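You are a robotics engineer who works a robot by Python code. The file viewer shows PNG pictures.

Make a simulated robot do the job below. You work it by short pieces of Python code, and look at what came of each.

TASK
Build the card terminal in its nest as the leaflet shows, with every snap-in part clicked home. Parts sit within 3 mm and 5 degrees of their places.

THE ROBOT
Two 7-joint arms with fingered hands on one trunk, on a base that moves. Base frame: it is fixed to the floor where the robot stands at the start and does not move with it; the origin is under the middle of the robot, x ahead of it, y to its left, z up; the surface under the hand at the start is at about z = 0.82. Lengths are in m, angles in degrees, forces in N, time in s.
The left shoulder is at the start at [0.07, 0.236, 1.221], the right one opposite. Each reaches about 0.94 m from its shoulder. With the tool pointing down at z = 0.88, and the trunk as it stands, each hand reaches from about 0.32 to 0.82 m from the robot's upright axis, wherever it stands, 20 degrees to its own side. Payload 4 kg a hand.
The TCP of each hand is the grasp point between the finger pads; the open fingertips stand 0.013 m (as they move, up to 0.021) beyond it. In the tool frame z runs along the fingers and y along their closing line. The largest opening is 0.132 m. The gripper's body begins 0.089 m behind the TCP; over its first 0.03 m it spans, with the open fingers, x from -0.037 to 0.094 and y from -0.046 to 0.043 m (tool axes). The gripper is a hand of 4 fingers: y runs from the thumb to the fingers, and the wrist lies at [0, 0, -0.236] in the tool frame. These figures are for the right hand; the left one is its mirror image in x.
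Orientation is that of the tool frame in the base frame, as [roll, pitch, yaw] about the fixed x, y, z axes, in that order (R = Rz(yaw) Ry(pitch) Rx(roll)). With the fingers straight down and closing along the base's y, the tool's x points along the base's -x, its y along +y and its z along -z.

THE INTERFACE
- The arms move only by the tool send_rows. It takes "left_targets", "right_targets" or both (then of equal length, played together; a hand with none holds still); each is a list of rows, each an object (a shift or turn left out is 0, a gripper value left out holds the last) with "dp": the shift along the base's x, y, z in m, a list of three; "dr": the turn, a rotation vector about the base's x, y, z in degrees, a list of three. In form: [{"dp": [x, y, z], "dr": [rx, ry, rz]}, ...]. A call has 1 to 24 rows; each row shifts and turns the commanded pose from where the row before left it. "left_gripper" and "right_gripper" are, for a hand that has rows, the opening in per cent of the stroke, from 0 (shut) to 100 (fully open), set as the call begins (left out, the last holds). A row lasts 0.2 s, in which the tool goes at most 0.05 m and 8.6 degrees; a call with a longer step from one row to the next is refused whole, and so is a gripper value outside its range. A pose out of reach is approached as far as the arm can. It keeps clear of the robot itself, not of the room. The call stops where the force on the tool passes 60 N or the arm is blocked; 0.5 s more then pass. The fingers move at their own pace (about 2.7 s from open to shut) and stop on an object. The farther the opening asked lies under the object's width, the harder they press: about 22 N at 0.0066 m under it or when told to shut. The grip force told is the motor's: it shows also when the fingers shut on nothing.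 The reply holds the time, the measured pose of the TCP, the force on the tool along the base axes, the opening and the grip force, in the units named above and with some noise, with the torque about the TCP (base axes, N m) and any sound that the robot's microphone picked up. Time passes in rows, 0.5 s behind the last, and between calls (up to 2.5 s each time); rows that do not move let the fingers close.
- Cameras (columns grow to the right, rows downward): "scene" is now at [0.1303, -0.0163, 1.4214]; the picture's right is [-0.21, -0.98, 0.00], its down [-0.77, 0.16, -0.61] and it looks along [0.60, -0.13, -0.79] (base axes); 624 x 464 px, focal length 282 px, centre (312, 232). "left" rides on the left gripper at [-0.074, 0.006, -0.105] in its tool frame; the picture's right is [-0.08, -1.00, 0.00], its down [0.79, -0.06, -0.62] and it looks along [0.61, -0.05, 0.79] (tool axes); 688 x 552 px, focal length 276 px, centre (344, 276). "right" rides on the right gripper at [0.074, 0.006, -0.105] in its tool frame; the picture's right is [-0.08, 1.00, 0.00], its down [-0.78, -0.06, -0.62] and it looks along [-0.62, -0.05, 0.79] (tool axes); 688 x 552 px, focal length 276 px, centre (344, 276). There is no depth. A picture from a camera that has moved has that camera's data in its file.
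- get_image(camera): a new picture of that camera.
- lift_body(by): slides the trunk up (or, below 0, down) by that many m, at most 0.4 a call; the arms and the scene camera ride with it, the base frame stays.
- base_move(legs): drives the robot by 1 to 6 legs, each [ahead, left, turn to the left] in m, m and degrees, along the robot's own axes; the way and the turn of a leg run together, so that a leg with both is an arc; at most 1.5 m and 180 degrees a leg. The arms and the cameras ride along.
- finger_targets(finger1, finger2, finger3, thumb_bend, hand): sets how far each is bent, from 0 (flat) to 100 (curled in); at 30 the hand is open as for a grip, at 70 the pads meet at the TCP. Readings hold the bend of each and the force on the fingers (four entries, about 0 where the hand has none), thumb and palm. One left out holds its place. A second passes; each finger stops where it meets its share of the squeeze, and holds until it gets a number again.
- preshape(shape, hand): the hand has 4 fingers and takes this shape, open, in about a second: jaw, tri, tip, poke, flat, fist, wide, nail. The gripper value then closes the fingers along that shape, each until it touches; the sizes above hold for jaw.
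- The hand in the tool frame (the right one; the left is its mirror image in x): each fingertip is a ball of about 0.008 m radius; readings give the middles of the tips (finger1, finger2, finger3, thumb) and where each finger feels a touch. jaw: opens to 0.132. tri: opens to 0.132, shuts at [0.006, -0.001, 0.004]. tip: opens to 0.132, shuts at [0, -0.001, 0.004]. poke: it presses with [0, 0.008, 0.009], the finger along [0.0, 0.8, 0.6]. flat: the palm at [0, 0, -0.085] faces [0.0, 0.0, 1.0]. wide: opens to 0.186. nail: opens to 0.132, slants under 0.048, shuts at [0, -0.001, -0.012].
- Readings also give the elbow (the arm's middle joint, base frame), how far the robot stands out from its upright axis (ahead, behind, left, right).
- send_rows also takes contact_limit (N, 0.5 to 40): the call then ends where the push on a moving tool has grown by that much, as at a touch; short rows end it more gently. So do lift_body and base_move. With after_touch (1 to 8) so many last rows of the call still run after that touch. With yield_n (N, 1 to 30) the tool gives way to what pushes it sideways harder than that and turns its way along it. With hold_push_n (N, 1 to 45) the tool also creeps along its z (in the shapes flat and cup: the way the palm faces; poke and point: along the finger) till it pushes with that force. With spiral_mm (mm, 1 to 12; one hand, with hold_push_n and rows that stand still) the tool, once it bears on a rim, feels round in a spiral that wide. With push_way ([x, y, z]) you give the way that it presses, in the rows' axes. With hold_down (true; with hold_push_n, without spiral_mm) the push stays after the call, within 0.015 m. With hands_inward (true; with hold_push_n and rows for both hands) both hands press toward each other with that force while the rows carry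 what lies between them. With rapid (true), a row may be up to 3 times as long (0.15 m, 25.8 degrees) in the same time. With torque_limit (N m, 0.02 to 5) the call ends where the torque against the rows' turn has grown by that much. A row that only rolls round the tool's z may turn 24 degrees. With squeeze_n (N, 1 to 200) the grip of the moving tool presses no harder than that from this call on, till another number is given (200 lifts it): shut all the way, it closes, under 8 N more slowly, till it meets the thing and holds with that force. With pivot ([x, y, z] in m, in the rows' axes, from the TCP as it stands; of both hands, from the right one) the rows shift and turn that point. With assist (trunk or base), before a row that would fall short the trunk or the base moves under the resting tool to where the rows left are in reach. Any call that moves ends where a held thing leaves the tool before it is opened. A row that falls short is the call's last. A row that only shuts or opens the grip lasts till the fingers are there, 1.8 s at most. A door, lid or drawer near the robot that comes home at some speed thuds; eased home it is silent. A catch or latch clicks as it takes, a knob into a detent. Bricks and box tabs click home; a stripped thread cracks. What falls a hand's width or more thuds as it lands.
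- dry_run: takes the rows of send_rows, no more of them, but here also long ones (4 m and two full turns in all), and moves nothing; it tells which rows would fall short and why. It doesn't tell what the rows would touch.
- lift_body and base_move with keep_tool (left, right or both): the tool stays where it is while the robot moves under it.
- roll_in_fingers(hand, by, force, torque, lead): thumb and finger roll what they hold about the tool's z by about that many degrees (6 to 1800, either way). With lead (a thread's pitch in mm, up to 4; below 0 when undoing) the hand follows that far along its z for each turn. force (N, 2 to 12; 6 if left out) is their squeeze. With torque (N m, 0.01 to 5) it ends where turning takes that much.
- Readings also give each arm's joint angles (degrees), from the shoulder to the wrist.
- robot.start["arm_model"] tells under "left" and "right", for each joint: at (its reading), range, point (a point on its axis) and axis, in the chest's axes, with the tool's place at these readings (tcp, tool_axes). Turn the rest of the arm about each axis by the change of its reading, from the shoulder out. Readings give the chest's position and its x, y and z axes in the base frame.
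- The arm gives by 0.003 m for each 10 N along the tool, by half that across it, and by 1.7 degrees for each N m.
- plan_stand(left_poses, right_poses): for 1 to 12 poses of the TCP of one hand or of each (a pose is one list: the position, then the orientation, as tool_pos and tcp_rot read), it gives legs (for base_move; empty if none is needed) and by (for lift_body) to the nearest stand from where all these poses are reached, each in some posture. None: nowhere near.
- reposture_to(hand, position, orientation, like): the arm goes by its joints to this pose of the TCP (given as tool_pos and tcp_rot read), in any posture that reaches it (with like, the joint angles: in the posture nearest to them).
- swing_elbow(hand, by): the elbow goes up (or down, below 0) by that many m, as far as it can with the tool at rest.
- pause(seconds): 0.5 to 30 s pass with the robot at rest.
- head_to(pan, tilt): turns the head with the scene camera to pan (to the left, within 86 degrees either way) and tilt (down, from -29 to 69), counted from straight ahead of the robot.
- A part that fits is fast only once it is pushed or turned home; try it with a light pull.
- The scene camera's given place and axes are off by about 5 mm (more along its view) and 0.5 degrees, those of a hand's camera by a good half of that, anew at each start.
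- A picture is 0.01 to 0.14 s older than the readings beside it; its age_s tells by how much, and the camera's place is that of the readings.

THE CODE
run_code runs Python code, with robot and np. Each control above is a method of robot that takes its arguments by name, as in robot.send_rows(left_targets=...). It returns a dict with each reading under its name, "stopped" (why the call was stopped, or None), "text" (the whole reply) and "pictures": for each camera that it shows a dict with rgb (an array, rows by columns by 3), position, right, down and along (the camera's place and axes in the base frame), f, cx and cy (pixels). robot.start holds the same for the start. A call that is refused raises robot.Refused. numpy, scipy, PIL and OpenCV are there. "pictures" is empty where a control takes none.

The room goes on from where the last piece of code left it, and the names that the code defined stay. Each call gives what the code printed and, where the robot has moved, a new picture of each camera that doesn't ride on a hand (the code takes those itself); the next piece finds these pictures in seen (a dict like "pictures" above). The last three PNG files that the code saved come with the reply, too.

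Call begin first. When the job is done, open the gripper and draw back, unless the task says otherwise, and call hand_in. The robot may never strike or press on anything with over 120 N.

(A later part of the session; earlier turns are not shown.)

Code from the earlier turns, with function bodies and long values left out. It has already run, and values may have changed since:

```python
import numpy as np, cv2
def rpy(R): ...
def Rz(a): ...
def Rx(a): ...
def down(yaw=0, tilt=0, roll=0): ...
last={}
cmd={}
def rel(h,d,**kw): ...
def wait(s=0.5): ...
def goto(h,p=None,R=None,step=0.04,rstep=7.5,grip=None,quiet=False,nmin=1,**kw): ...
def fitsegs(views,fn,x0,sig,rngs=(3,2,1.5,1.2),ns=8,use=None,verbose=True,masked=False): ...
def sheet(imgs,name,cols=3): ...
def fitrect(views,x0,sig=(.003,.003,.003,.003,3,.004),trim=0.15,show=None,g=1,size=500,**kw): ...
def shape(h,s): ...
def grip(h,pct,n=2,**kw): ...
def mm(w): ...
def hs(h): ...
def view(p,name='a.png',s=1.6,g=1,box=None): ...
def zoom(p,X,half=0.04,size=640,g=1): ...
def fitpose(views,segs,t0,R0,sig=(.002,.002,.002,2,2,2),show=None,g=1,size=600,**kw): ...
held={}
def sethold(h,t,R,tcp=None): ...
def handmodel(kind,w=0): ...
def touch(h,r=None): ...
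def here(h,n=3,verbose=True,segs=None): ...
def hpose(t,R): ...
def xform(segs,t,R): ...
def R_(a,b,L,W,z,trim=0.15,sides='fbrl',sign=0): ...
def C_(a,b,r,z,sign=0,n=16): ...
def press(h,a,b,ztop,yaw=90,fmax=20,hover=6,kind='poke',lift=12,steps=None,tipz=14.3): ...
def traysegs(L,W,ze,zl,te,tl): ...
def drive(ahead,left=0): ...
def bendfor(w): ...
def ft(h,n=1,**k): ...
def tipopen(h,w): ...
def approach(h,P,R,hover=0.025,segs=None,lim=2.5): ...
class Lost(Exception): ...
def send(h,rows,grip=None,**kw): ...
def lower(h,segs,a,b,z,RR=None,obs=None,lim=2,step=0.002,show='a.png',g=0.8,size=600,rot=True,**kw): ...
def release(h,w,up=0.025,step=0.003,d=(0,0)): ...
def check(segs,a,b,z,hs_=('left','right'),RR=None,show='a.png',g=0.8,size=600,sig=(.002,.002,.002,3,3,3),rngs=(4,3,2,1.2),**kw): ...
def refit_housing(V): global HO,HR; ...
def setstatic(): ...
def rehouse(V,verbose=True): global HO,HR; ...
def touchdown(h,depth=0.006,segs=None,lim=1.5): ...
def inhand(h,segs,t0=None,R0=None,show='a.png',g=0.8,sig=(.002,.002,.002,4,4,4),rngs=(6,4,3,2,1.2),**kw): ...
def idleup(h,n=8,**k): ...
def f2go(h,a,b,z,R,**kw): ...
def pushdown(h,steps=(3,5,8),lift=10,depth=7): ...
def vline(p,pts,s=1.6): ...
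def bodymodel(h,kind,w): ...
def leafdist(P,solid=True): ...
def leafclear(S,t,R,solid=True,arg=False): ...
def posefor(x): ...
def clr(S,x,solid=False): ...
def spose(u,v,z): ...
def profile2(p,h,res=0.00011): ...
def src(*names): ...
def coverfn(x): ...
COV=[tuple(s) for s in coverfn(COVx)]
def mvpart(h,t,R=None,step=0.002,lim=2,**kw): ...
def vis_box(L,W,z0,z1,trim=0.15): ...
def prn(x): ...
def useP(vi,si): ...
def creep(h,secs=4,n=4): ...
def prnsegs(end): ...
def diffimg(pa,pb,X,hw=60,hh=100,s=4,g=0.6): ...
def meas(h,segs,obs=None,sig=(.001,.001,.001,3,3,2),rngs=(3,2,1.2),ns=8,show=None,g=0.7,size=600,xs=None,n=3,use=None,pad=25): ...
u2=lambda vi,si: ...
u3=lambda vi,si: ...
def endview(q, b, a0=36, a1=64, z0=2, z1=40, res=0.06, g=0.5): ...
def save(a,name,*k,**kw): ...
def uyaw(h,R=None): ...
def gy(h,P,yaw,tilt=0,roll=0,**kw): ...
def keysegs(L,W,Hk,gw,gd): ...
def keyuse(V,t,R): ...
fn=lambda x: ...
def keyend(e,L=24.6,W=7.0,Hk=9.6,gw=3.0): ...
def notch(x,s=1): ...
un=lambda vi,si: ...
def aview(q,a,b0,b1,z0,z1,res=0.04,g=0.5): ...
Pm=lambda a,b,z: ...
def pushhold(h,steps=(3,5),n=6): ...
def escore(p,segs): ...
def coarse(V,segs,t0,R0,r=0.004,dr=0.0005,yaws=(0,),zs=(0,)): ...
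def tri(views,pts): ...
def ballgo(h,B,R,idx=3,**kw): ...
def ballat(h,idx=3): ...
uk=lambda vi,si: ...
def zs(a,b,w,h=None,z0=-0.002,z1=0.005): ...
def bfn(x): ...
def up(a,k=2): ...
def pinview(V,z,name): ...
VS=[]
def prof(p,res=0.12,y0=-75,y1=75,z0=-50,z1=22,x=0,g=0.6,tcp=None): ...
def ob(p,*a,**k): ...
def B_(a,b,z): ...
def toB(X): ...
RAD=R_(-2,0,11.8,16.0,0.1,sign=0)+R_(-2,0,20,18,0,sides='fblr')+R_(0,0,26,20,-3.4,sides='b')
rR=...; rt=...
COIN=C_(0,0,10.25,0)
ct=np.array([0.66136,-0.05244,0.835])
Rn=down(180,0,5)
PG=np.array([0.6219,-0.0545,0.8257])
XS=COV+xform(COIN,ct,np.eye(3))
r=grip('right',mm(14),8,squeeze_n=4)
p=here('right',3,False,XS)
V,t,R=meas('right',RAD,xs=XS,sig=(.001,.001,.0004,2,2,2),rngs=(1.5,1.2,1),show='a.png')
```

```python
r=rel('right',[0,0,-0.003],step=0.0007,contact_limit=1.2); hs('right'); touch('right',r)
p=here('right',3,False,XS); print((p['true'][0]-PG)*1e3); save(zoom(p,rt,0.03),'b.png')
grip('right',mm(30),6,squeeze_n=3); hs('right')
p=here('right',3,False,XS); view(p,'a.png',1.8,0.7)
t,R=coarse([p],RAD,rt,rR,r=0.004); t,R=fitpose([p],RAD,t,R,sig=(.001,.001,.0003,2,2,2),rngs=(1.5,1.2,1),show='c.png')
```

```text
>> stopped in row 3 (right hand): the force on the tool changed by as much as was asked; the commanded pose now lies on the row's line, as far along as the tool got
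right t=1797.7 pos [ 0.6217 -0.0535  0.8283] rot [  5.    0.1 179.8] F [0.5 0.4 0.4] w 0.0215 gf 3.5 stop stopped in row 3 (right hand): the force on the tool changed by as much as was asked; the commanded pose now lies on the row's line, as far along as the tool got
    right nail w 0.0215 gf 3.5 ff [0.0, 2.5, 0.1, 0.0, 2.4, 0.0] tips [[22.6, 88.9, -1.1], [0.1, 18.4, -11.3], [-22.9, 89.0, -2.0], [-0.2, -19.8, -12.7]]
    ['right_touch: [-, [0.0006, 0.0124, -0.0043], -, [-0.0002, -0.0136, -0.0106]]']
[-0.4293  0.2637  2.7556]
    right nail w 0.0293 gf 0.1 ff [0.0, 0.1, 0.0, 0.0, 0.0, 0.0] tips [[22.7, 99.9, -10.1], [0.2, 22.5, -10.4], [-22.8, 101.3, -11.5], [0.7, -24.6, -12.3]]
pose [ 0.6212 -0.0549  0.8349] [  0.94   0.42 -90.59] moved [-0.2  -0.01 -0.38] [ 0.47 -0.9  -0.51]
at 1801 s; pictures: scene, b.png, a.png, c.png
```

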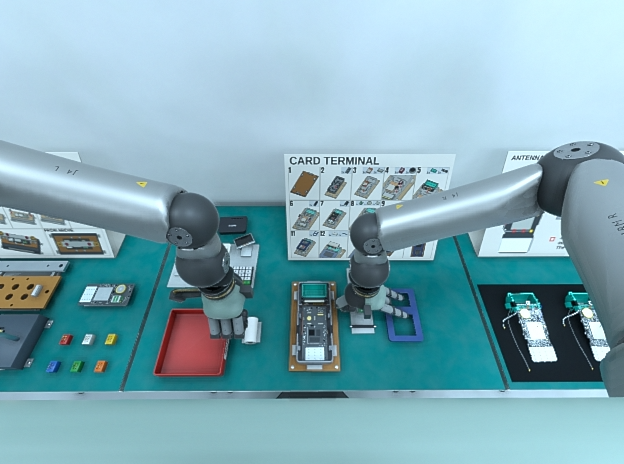

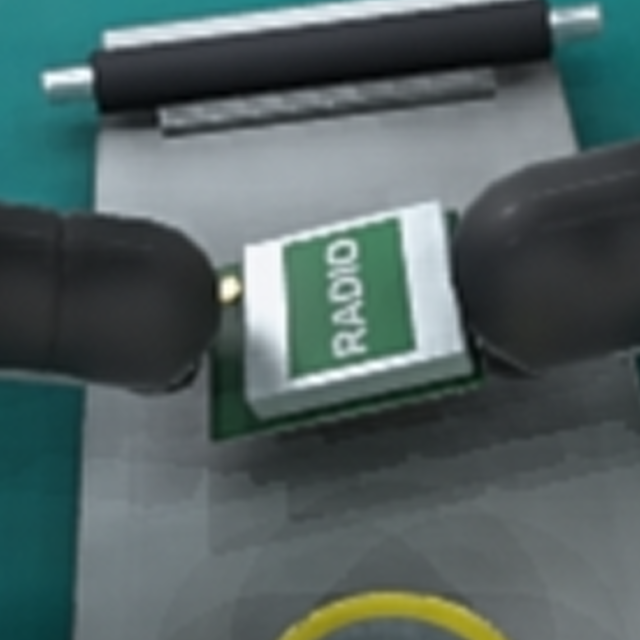

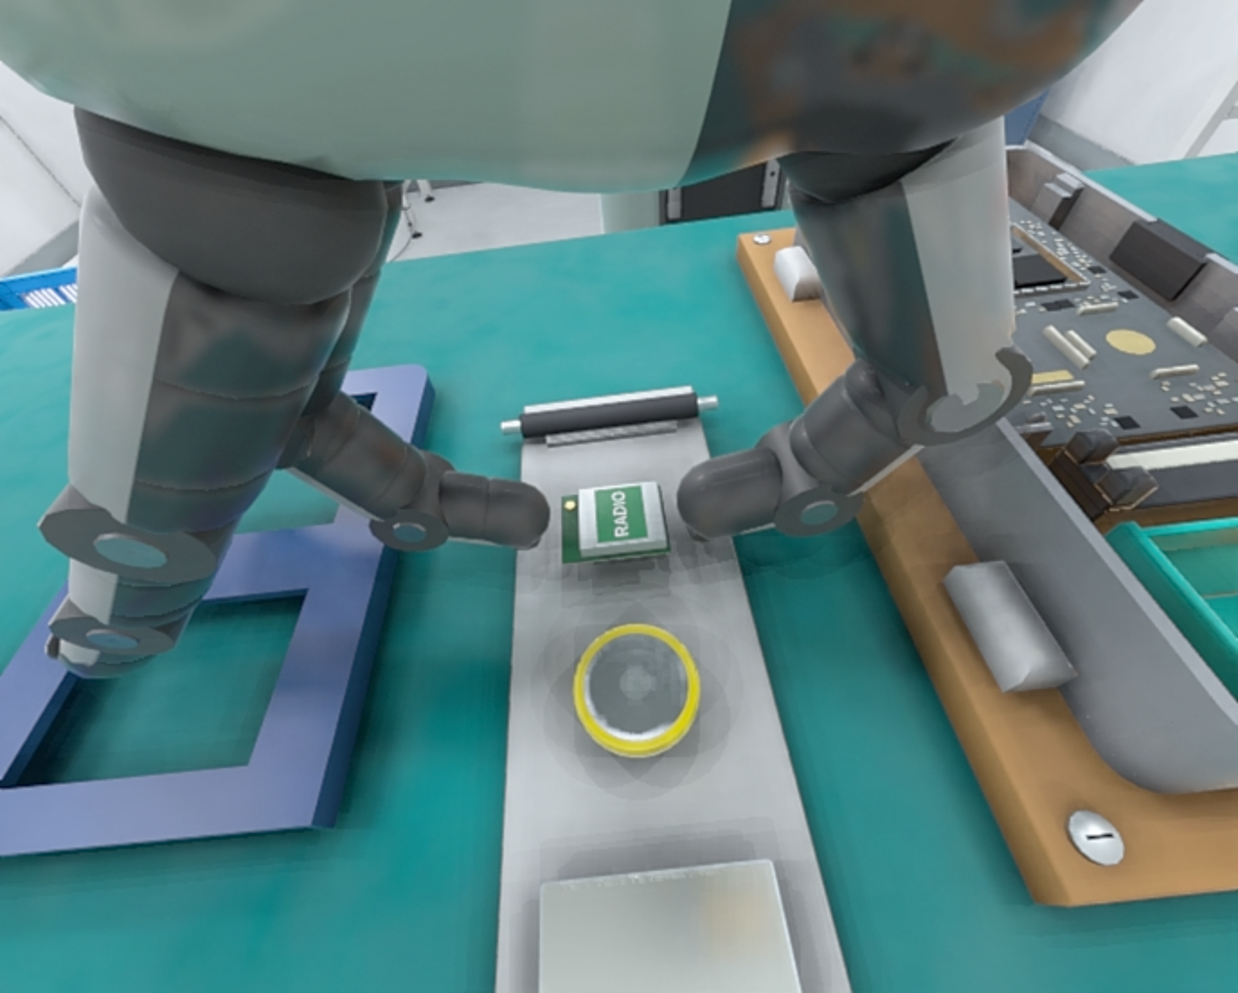

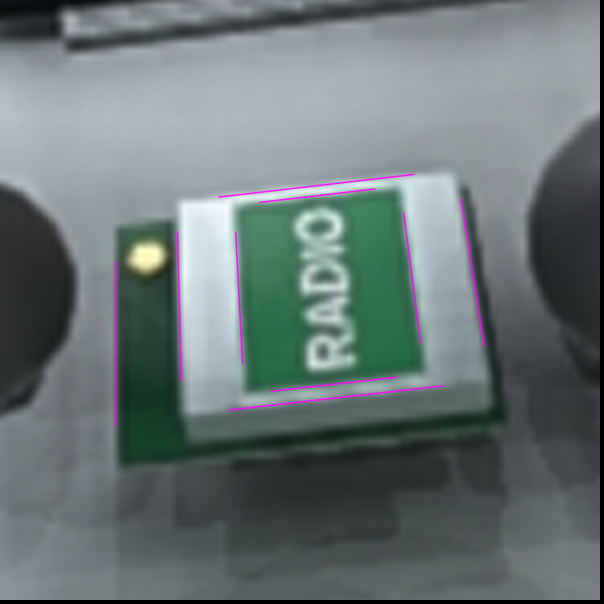

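```python
rt,rR=fitpose([p],RAD,t,Rz(-90.3),sig=(.001,.001,0,0,0,2),rngs=(1.5,1.2,1)); rt[2]=0.8353
rt,rR=fitpose([p],RAD,rt,rR,sig=(.001,.001,0,0,0,2),rngs=(1.5,1.2,1))
rel('right',[0,0,0.012],step=0.003,quiet=True); rel('right',[0,0,0.035],step=0.012,quiet=True)
shape('right','jaw'); tipopen('right',10); hs('right')
Rn=down(180+(rpy(rR)[2]+90),0,-0.3)
XS=COV+xform(COIN,ct,np.eye(3))
PG=rt+[0,-0.00215,0.0142]
p,ok=approach('right',PG+[0,0,0.001],Rn,hover=0.015,segs=XS+xform(RAD,rt,rR),lim=1.5); touch('right')
view(p,'a.png',1.8,0.7); save(zoom(p,rt,0.03),'b.png')
```

```text
pose [ 0.6212 -0.0549  0.8349] [  0.     0.   -90.57] moved [-0.02  0.01  0.  ] [ 0.    0.   -0.27]
pose [ 0.6215 -0.0549  0.8353] [  0.     0.   -90.69] moved [0.3  0.02 0.  ] [ 0.    0.   -0.11]
    right tip w 0.0101 gf 0.1 ff [0.0, 0.0, 0.0, 0.0, 0.0, 0.0] tips [[23.9, 102.0, -11.9], [0.3, 13.4, 5.0], [-23.1, 100.3, -10.3], [0.7, -15.3, 3.4]]
right loc: pts 4/12 edges 103 corr [ 0.4 -0.6  1.2] sd [0.06 0.08 0.12] tcp [ 0.621  -0.0568  0.8651] [ -0.49   0.12 179.31]
approach ok True err [-0.09  0.31 -0.47] sd [0.05 0.06 0.07]
    right tip w 0.0101 gf 0.1 ff [0.1, 0.0, 0.0, 0.0, 0.0, 0.0] tips [[23.0, 102.7, -11.4], [0.3, 13.4, 5.0], [-23.1, 100.3, -10.3], [0.7, -15.3, 3.4]]
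    ['right_mean force: [0.33, 0.19, -0.32]']
at 1816 s; pictures: scene, a.png, b.png
```

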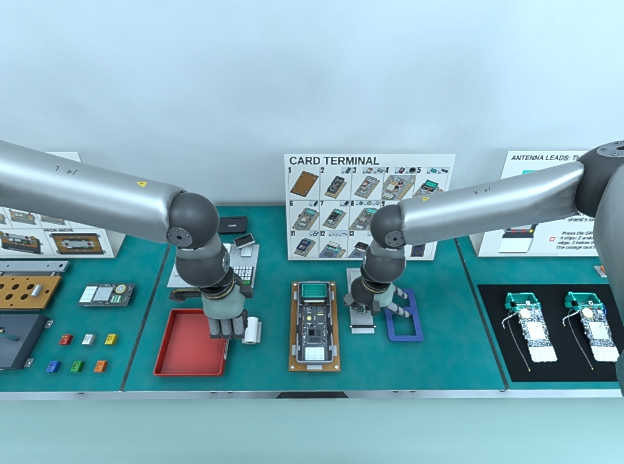

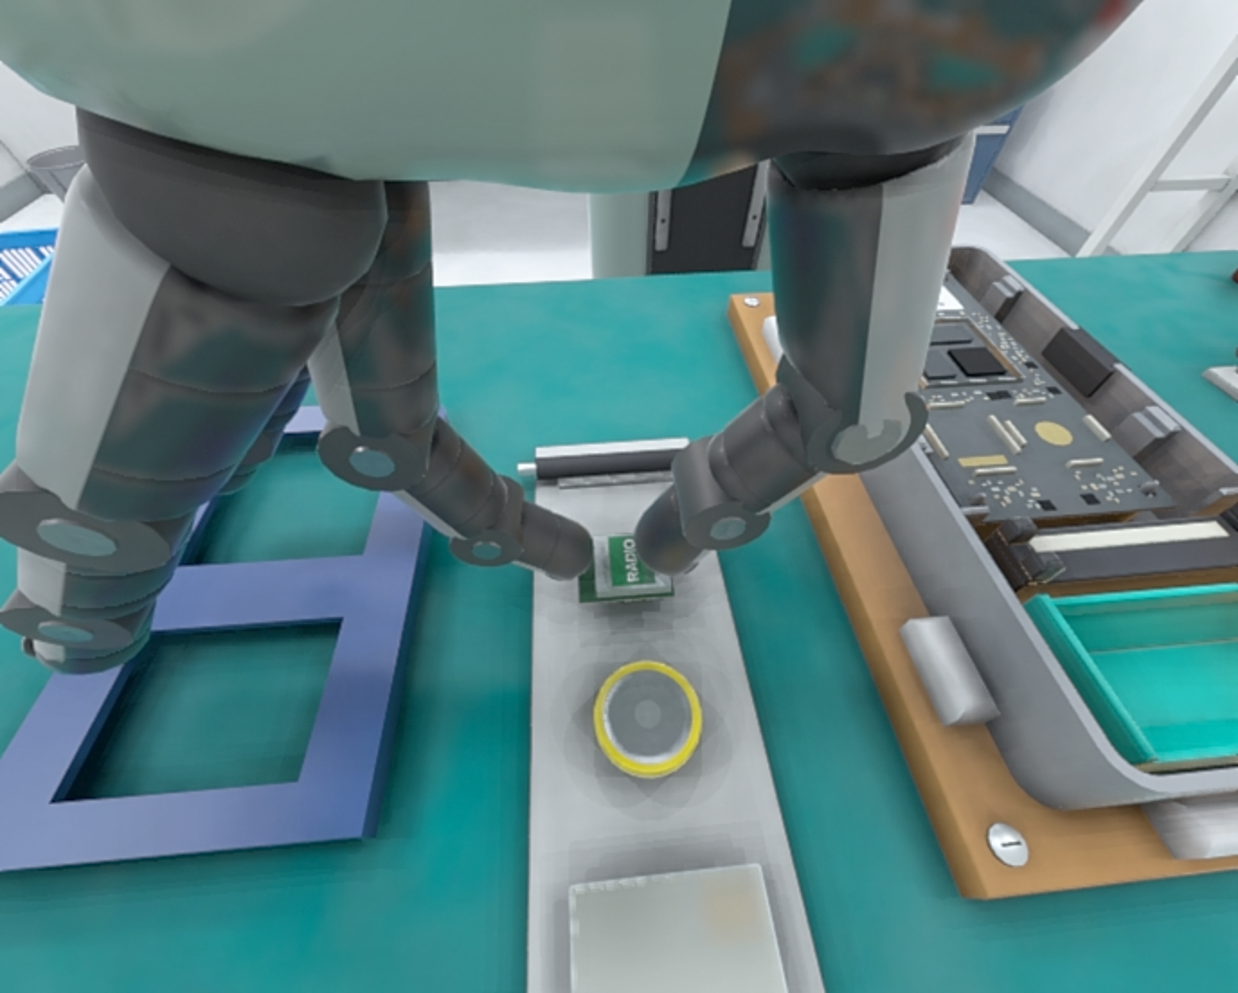

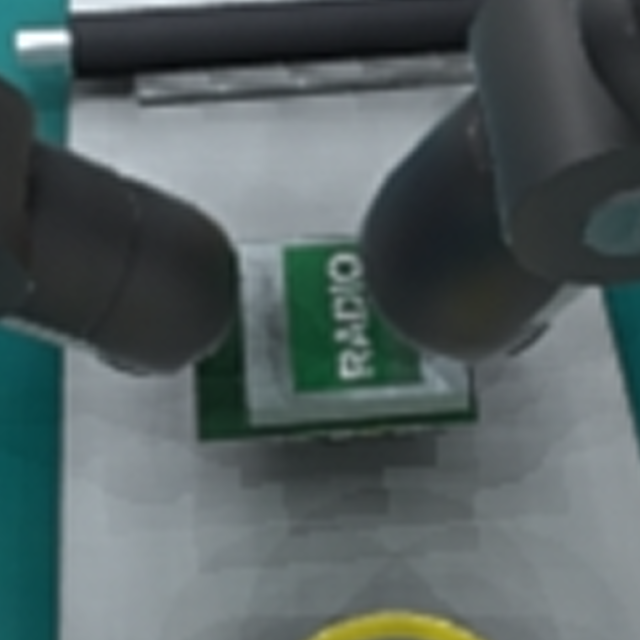

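```python
def creep(h,dz=0.0004,n=8,thr=0.25,segs=None):
    for i in range(n):
        r=rel(h,[0,0,-dz],quiet=True); ff=last[h+'_finger forces']
        if max(ff[1],ff[4])>thr: break
    p=here(h,3,False,segs); hs(h); touch(h); return p
p=creep('right',segs=XS); print((p['true'][0]-rt)*1e3); save(zoom(p,rt,0.03),'b.png')
```

```text
right tip w 0.0101 gf 0.0 ff [0.0, 0.4, 0.1, 0.0, 1.3, 0.0] tips [[23.0, 102.7, -11.4], [0.3, 13.4, 5.0], [-23.1, 100.3, -10.3], [0.7, -15.3, 3.4]]
    ['right_mean force: [0.81, -0.48, 1.76]', 'right_touch: [-, [-0.0006, 0.0099, 0.0125], -, [-0.0003, -0.0153, 0.013]]']
[-1.0651 -1.699  13.6362]
at 1818 s; pictures: scene, b.png
```

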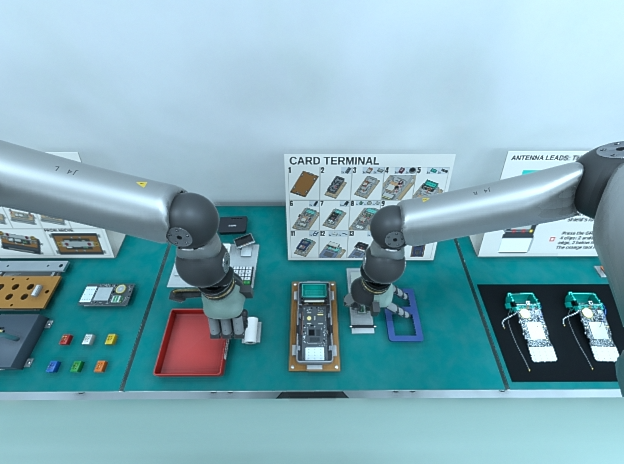

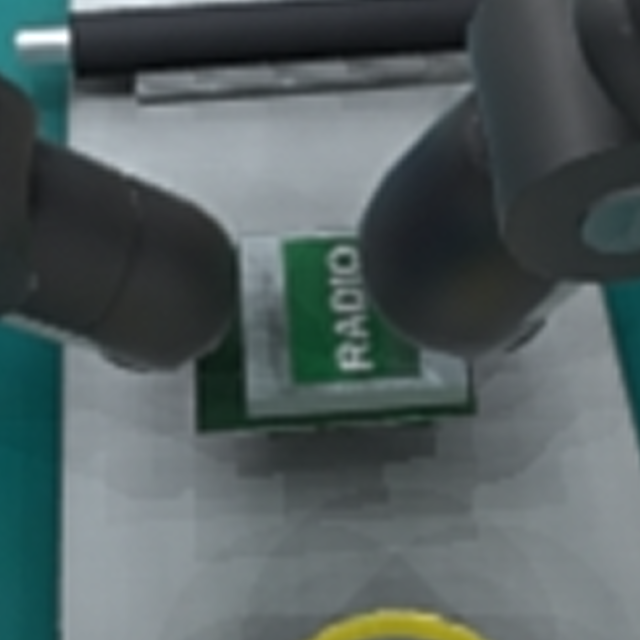

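```python
r=grip('right',0,6,squeeze_n=4); hs('right'); touch('right',r)
p=here('right',3,False,XS); hs('right'); touch('right'); print((p['true'][0]-rt)*1e3); save(zoom(p,rt,0.03),'b.png')
t,R=fitpose([p],RAD,rt,rR,sig=(.001,.001,.0002,1,1,2),rngs=(2,1.2,1),show='a.png')
```

```text
right tip w 0.0037 gf 4.1 ff [0.1, 0.1, 0.1, 0.0, 0.0, 0.0] tips [[23.2, 87.2, -0.2], [-0.1, 5.8, 3.4], [-22.7, 88.8, -0.6], [-0.2, -9.8, 3.1]]
    ['right_mean force: [0.27, 0.28, 2.51]']
    right tip w 0.0 gf 3.4 ff [0.0, 5.6, 0.0, 0.1, 0.0, 0.0] tips [[23.5, 101.4, -11.1], [-0.6, 6.0, 5.7], [-22.6, 96.9, -6.6], [0.1, -9.3, 3.7]]
    ['right_mean force: [0.25, -0.01, 1.93]', 'right_touch: [-, [0.0002, 0.0032, 0.0105], -, -]']
[-1.2367 -1.4664 14.1662]
pose [ 0.622  -0.0544  0.8353] [ -0.01   0.15 -90.39] moved [0.54 0.45 0.01] [0.15 0.   0.29]
at 1820 s; pictures: scene, b.png, a.png
```

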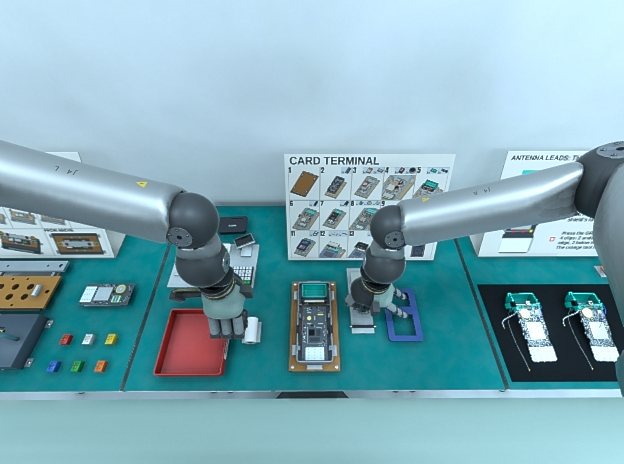

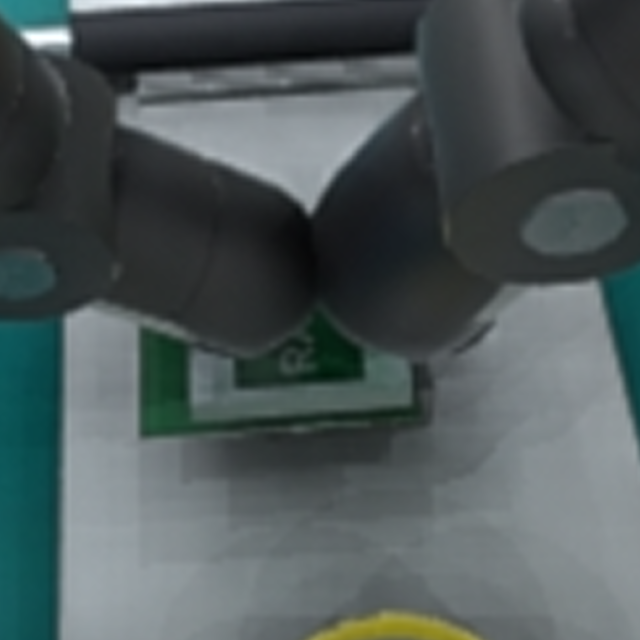

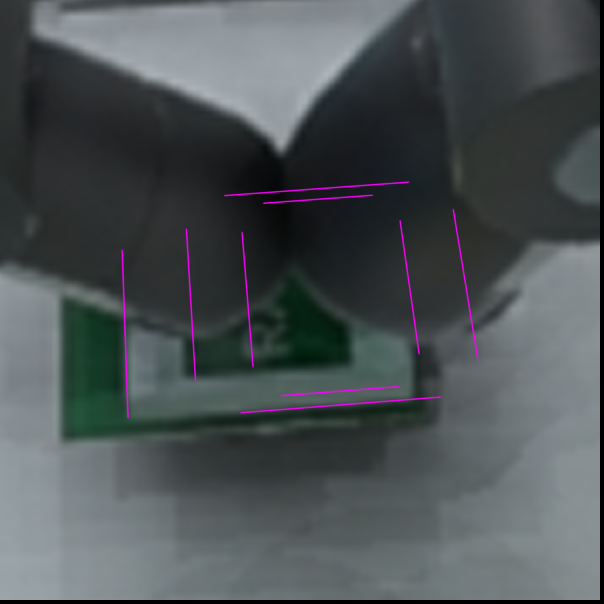

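```python
rel('right',[0,0,0.004],step=0.001,quiet=True); hs('right')
rel('right',[0,0,0.012],step=0.004,quiet=True); tipopen('right',30)
p=here('right',3,False,XS)
t,R=coarse([p],RAD,rt+[0,-0.004,0],rR,r=0.004,yaws=(-4,-2,0,2,4)); rt2,rR2=fitpose([p],RAD,t,R,sig=(.001,.001,0,0,0,2),rngs=(1.5,1.2,1),show='a.png'); view(p,'b.png',1.8,0.7)
```

```text
>> stopped in row 5 (right hand): the held thing left the tool; the commanded pose is now the measured one
Traceback (most recent call last):
  File "code232", line 1, in <module>
    rel('right',[0,0,0.004],step=0.001,quiet=True); hs('right')
    ~~~^^^^^^^^^^^^^^^^^^^^^^^^^^^^^^^^^^^^^^^^^^^
  File "code56", line 7, in send
    if r['stopped'] and 'left the tool' in r['stopped']: sync(h); raise Lost(r['stopped'])
                                                                  ^^^^^^^^^^^^^^^^^^^^^^^^
Lost: stopped in row 5 (right hand): the held thing left the tool; the commanded pose is now the measured one
at 1821 s; pictures: scene
```

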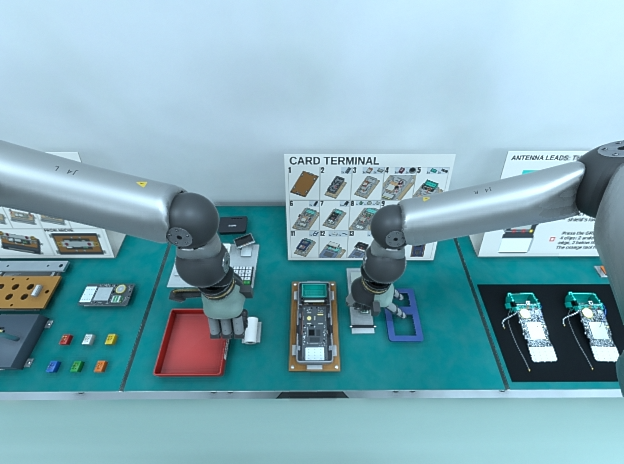

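```python
hs('right')
rel('right',[0,0,0.012],step=0.004,quiet=True); tipopen('right',34)
p=here('right',3,False,XS)
t,R=coarse([p],RAD,rt+[0,-0.004,0],rR,r=0.004,yaws=(-4,-2,0,2,4)); rt2,rR2=fitpose([p],RAD,t,R,sig=(.001,.001,0,0,0,2),rngs=(1.5,1.2,1),show='a.png'); view(p,'b.png',1.8,0.7)
```

```text
right tip w 0.0 gf 4.3 ff [0.1, 0.1, 0.0, 0.0, 0.0, 0.1] tips [[22.8, 92.8, -4.4], [0.2, 4.6, 4.9], [-23.0, 91.7, -3.1], [0.1, -7.9, 4.3]]
pose [ 0.6202 -0.0606  0.8353] [  0.     0.   -87.16] moved [-0.24  0.23  0.  ] [ 0.    0.   -0.47]
at 1825 s; pictures: scene, a.png, b.png
```

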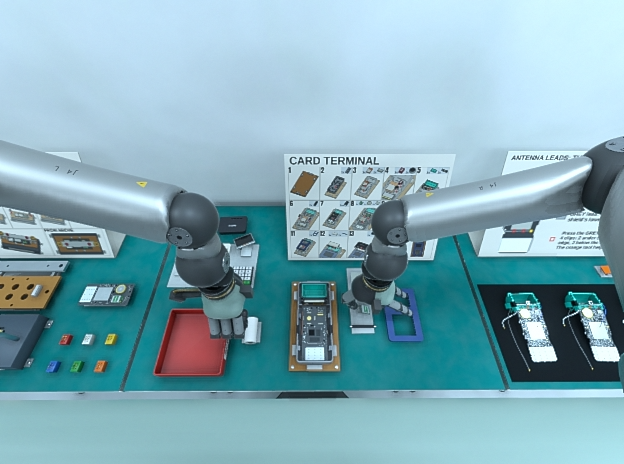

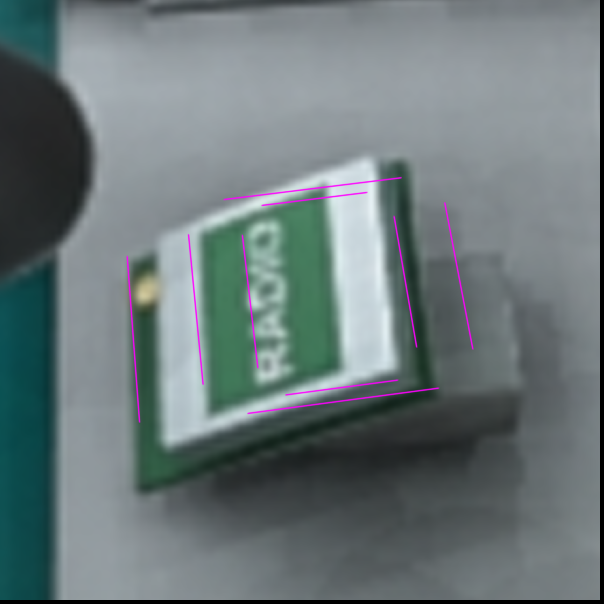

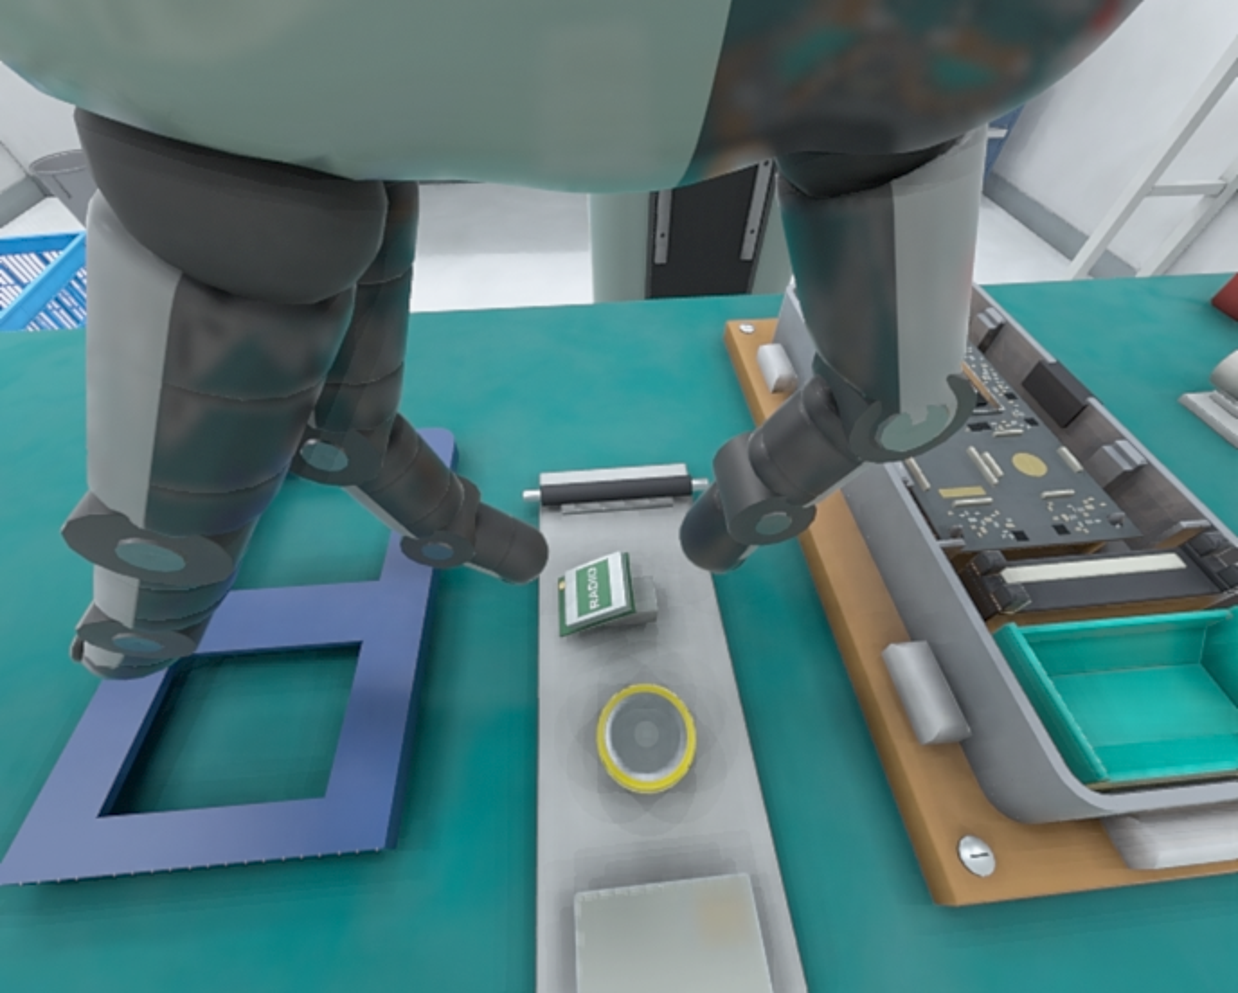

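```python
VR=[p]
for P,y in [([0.625,-0.075,0.872],135),([0.622,-0.065,0.868],90),([0.63,-0.065,0.88],45)]:
    goto('right',P,down(y),quiet=True,step=0.015); VR.append(here('right',3,False,XS))
sheet([zoom(q,[0.621,-0.06,0.83],0.025,470) for q in VR],'b.png',4)
best=None
RADT=RAD[:8]
for tl in (25,30,35,40):
    for z in (0.833,0.8345,0.836):
        t,R=coarse(VR[:3],RADT,np.array([0.6205,-0.065,z]),Rx(tl)@Rz(-88),r=0.003,dr=0.001)
        sc=sum(escore(q,np.array([s[:2] for s in xform(RADT,t,R)])) for q in VR[:3])
        if best is None or sc>best[0]: best=(sc,t,R,tl)
print(best[0],best[1],best[3])
rt2,rR2=fitpose(VR,RAD,best[1],best[2],sig=(.002,.002,.002,5,5,5),rngs=(2,1.5,1.2,1),show='a.png',size=450)
```

```text
747.5529036572166 [ 0.6205 -0.065   0.8345] 25
pose [ 0.62   -0.0649  0.8335] [  0.6   29.54 -89.8 ] moved [-0.5   0.12 -0.98] [ 4.55  0.39 -1.85]
at 1832 s; pictures: scene, b.png, a.png
```

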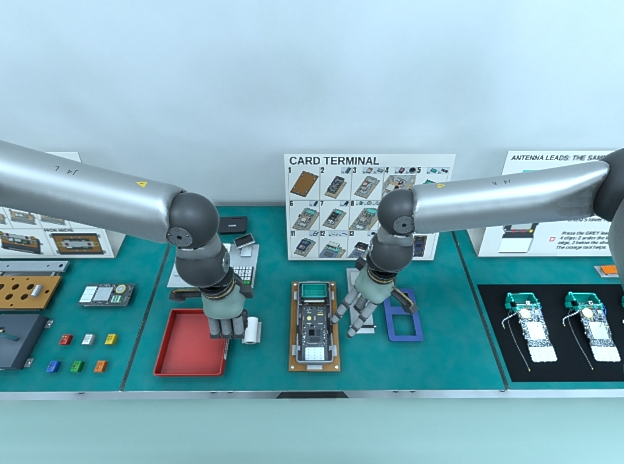

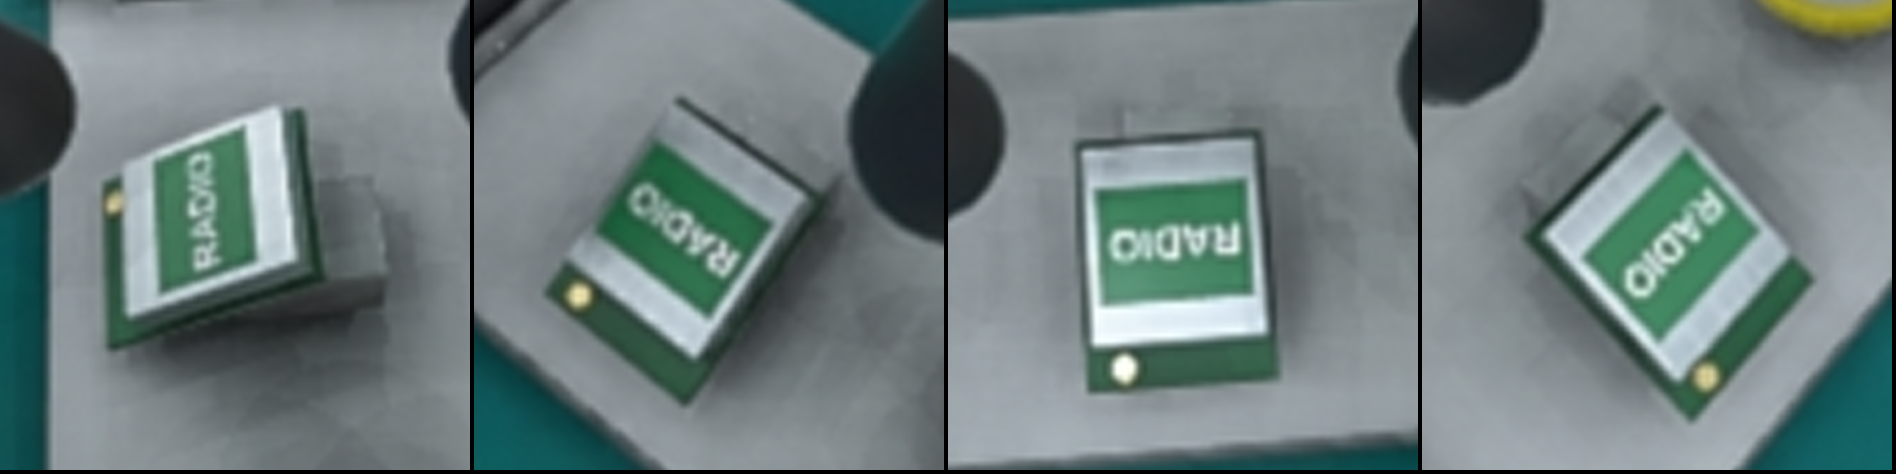

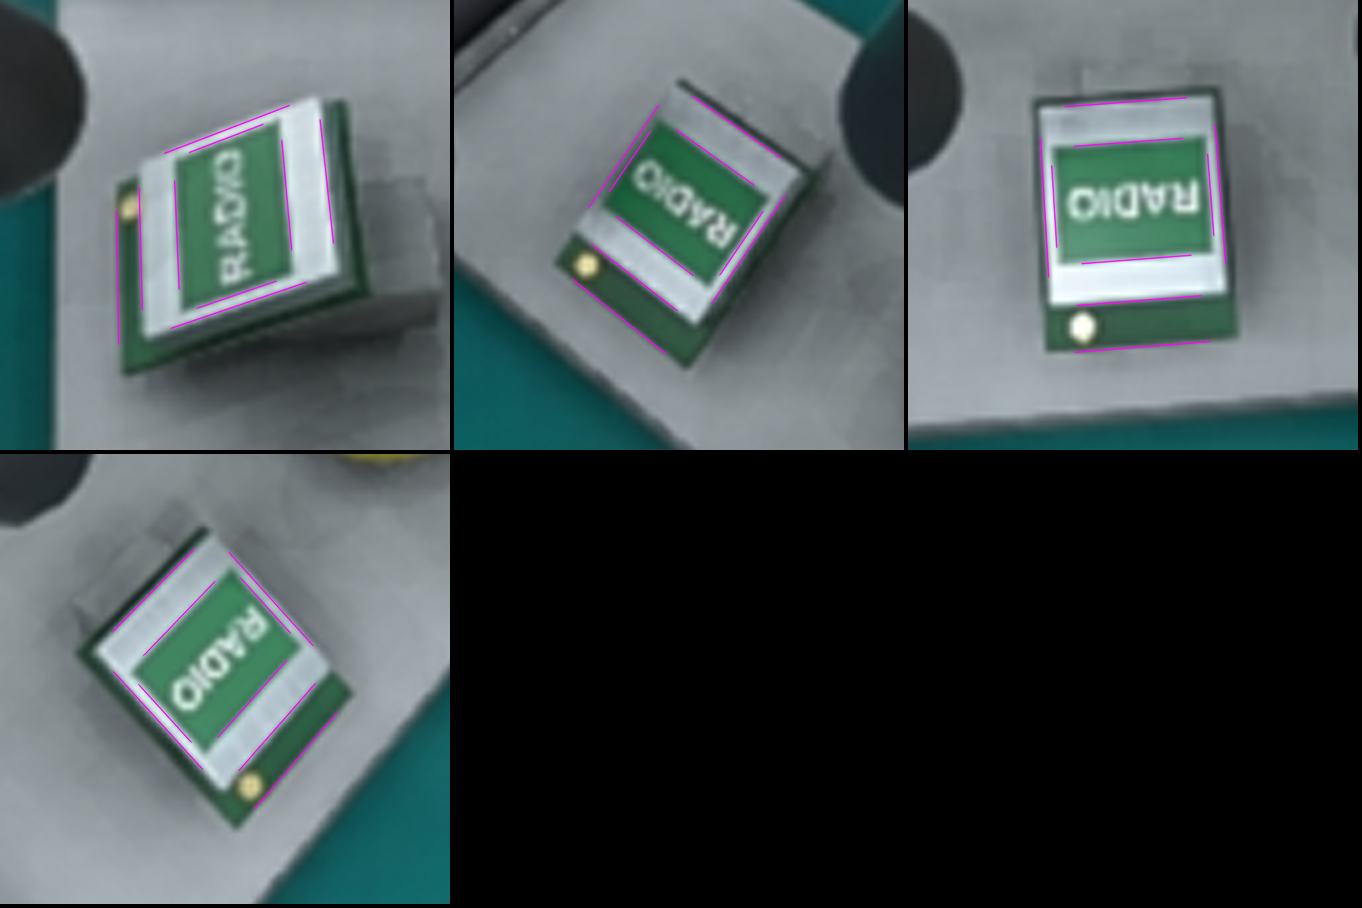

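```python
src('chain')
xst=fitrect(VS+VR,[0.652,-0.0535,0.174,0.054,0,0.8235],sig=(.003,.003,.004,.003,1,.002),rngs=(4,3,2,1.2))
xro=fitsegs(VS[:2]+VR,lambda x:[(np.array([x[0]+s*x[2],-0.075,x[1]]),np.array([x[0]+s*x[2],-0.03,x[1]])) for s in(-1,1)],[0.579,0.833,0.004],[.002,.003,.001])
def dcyl(X,c,r,z0,z1):
    q=np.stack([np.hypot(X[:,0]-c[0],X[:,1]-c[1])-r,np.maximum(z0-X[:,2],X[:,2]-z1)],1); return np.linalg.norm(np.maximum(q,0),axis=1)+np.minimum(q.max(1),0)
def fine(kind,w):
    M=handmodel(kind,w); out={}
    for k in('thumb','f2'):
        S=M[k]; s=np.linspace(0,len(S)-1,80); out[k]=np.stack([np.interp(s,np.arange(len(S)),S[:,j]) for j in range(4)],1)
    out['thumb'][:,3]=np.maximum(out['thumb'][:,3],9.4); out['f2'][:,3]=np.maximum(out['f2'][:,3],8)
    for k in('tnail','fnail'): out[k]=M[k]
    return out
res=[]
M=fine('tip',24.5)
for yaw in (90,270):
  for tl in (0,10,20,30):
    for xx in (-6,-3,0,2):
        R=Rx(tl)@down(yaw,0,-2); G=rt2+rR2@np.array([xx,0,-2.2])/1000
        P=G-R@np.array([0,-0.4,4.2])/1000+[-0.0005,0,0]
        S=np.vstack(list(M.values())); X=P*1000+S[:,:3]@R.T
        res.append((yaw,tl,xx,round((dcyl(X,ct*1000,12.3,830,835)-S[:,3]).min(),1),round((X[:,2]-S[:,3]-xst[5]*1000).min(),1)))
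for r_ in res: print(r_)
```

```text
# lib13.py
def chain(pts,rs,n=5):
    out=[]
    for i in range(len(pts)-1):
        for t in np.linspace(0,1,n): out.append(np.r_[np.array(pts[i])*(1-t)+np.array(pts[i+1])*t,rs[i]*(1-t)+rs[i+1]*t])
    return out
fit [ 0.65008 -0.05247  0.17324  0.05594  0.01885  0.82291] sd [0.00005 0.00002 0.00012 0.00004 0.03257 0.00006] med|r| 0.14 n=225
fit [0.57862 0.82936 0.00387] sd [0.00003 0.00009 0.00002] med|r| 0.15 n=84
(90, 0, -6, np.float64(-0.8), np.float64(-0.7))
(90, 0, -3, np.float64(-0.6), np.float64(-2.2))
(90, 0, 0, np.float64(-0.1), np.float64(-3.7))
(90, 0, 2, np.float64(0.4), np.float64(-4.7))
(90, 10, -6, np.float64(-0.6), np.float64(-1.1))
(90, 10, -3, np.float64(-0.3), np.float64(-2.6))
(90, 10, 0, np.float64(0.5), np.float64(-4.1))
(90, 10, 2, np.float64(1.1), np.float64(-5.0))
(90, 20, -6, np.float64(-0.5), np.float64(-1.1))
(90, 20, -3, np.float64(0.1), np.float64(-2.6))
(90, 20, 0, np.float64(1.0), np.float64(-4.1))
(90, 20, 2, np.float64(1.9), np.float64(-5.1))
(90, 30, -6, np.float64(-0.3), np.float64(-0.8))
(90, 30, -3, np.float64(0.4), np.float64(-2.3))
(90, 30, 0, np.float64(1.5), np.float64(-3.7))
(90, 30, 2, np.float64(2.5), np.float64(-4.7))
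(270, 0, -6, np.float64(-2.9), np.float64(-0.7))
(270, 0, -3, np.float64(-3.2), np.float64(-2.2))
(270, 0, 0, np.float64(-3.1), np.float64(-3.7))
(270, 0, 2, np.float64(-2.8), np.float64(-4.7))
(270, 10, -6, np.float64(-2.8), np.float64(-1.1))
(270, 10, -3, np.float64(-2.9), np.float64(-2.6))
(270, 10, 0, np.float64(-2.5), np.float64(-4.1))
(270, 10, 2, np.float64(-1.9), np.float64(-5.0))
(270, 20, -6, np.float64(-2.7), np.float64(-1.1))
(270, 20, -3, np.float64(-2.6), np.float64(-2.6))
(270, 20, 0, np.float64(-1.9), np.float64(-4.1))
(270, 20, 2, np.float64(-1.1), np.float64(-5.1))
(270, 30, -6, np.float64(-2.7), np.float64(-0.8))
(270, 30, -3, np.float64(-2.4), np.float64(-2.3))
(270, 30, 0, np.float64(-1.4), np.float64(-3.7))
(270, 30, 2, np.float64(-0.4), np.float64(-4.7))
at 1832 s; pictures: none, as the robot has not moved
```

```python
goto('right',[0.622,-0.09,0.885],down(120),quiet=True,step=0.015); goto('right',[0.622,-0.095,0.875],down(180),quiet=True,step=0.015)
tipopen('right',62); hs('right')
Rn=down(180,0,1)
def thumbgo(B,**kw):
    tp=np.array(last['right_fingertips'][3]); return goto('right',np.array(B)-Rn@tp,Rn,quiet=True,**kw)
def thumbat(): return cmd['right'][0]+cmd['right'][1]@np.array(last['right_fingertips'][3])
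thumbgo([0.6205,-0.0555,0.858],step=0.01); here('right',2,False,XS); thumbgo([0.6205,-0.0555,0.852],step=0.003,contact_limit=1.5); p=here('right',3,False,XS); print(thumbat()); ims=[zoom(p,[0.621,-0.06,0.83],0.03,470)]
for v,z in [(-0.0545,0.8485),(-0.053,0.8465),(-0.052,0.8452)]:
    thumbgo([0.6205,v,z],step=0.0008,contact_limit=1.5); p=here('right',2,False,XS); print(thumbat()); touch('right'); ims.append(zoom(p,[0.621,-0.06,0.83],0.03,470))
sheet(ims,'a.png',4)
```

```text
right tip w 0.0614 gf 0.0 ff [0.1, 0.1, 0.1, 0.1, 0.1, 0.0] tips [[22.9, 98.3, -9.1], [0.1, 39.8, 6.6], [-22.7, 102.6, -11.8], [0.5, -40.3, 4.0]]
[ 0.6202 -0.0555  0.8517]
[ 0.6209 -0.0546  0.8486]
    ['right_mean force: [-0.04, -0.08, -0.22]']
[ 0.621  -0.0535  0.8465]
    ['right_mean force: [-0.05, -0.62, 0.41]']
[ 0.6195 -0.0513  0.8447]
    ['right_mean force: [-0.29, 0.05, 1.05]', 'right_touch: [-, -, -, [-0.0004, -0.0403, 0.0133]]']
at 1846 s; pictures: scene, a.png
```

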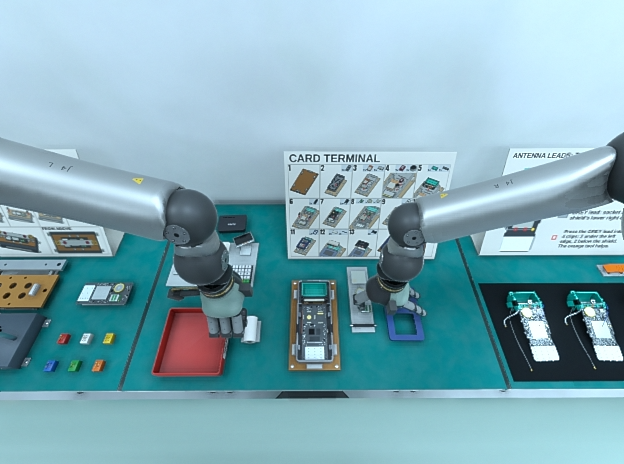

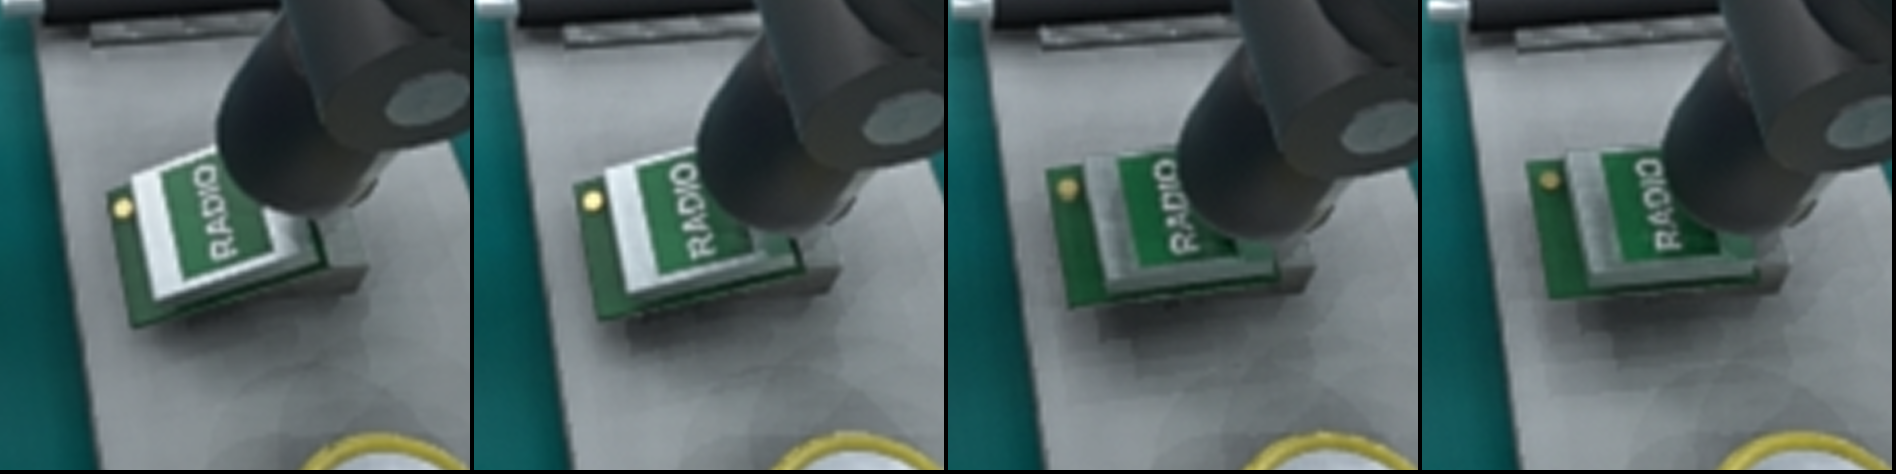

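```python
def fitrad(p,t0,r=0.004):
    t,R=coarse([p],RAD,np.array(t0),Rz(-90),r=r,yaws=(-6,-3,0,3,6)); return fitpose([p],RAD,t,R,sig=(.001,.001,0,0,0,2),rngs=(1.5,1.2,1),show='b.png')
t,R=fitrad(p,[0.620,-0.062,0.8353])
r=rel('right',[0.0006,0.0055,-0.0001],step=0.0007,quiet=True); hs('right'); touch('right')
p=here('right',3,False,XS); print(thumbat()); t,R=fitrad(p,t+[0,0.004,0]); save(zoom(p,[0.621,-0.06,0.83],0.03,470),'a.png')
```

```text
pose [ 0.6194 -0.0624  0.8353] [  0.     0.   -89.83] moved [-0.06  0.08  0.  ] [0.   0.   0.17]
    right tip w 0.0623 gf 0.0 ff [0.0, 0.0, 0.1, 0.0, 0.9, 0.1] tips [[22.9, 98.3, -9.1], [0.1, 39.8, 6.6], [-22.7, 102.6, -11.8], [0.0, -39.9, 2.7]]
    ['right_touch: [-, -, -, [0.0002, -0.0407, 0.0117]]']
[ 0.6196 -0.0453  0.8453]
pose [ 0.6202 -0.057   0.8353] [  0.     0.   -89.56] moved [-0.19 -0.09  0.  ] [0.   0.   0.44]
at 1848 s; pictures: scene, b.png, a.png
```

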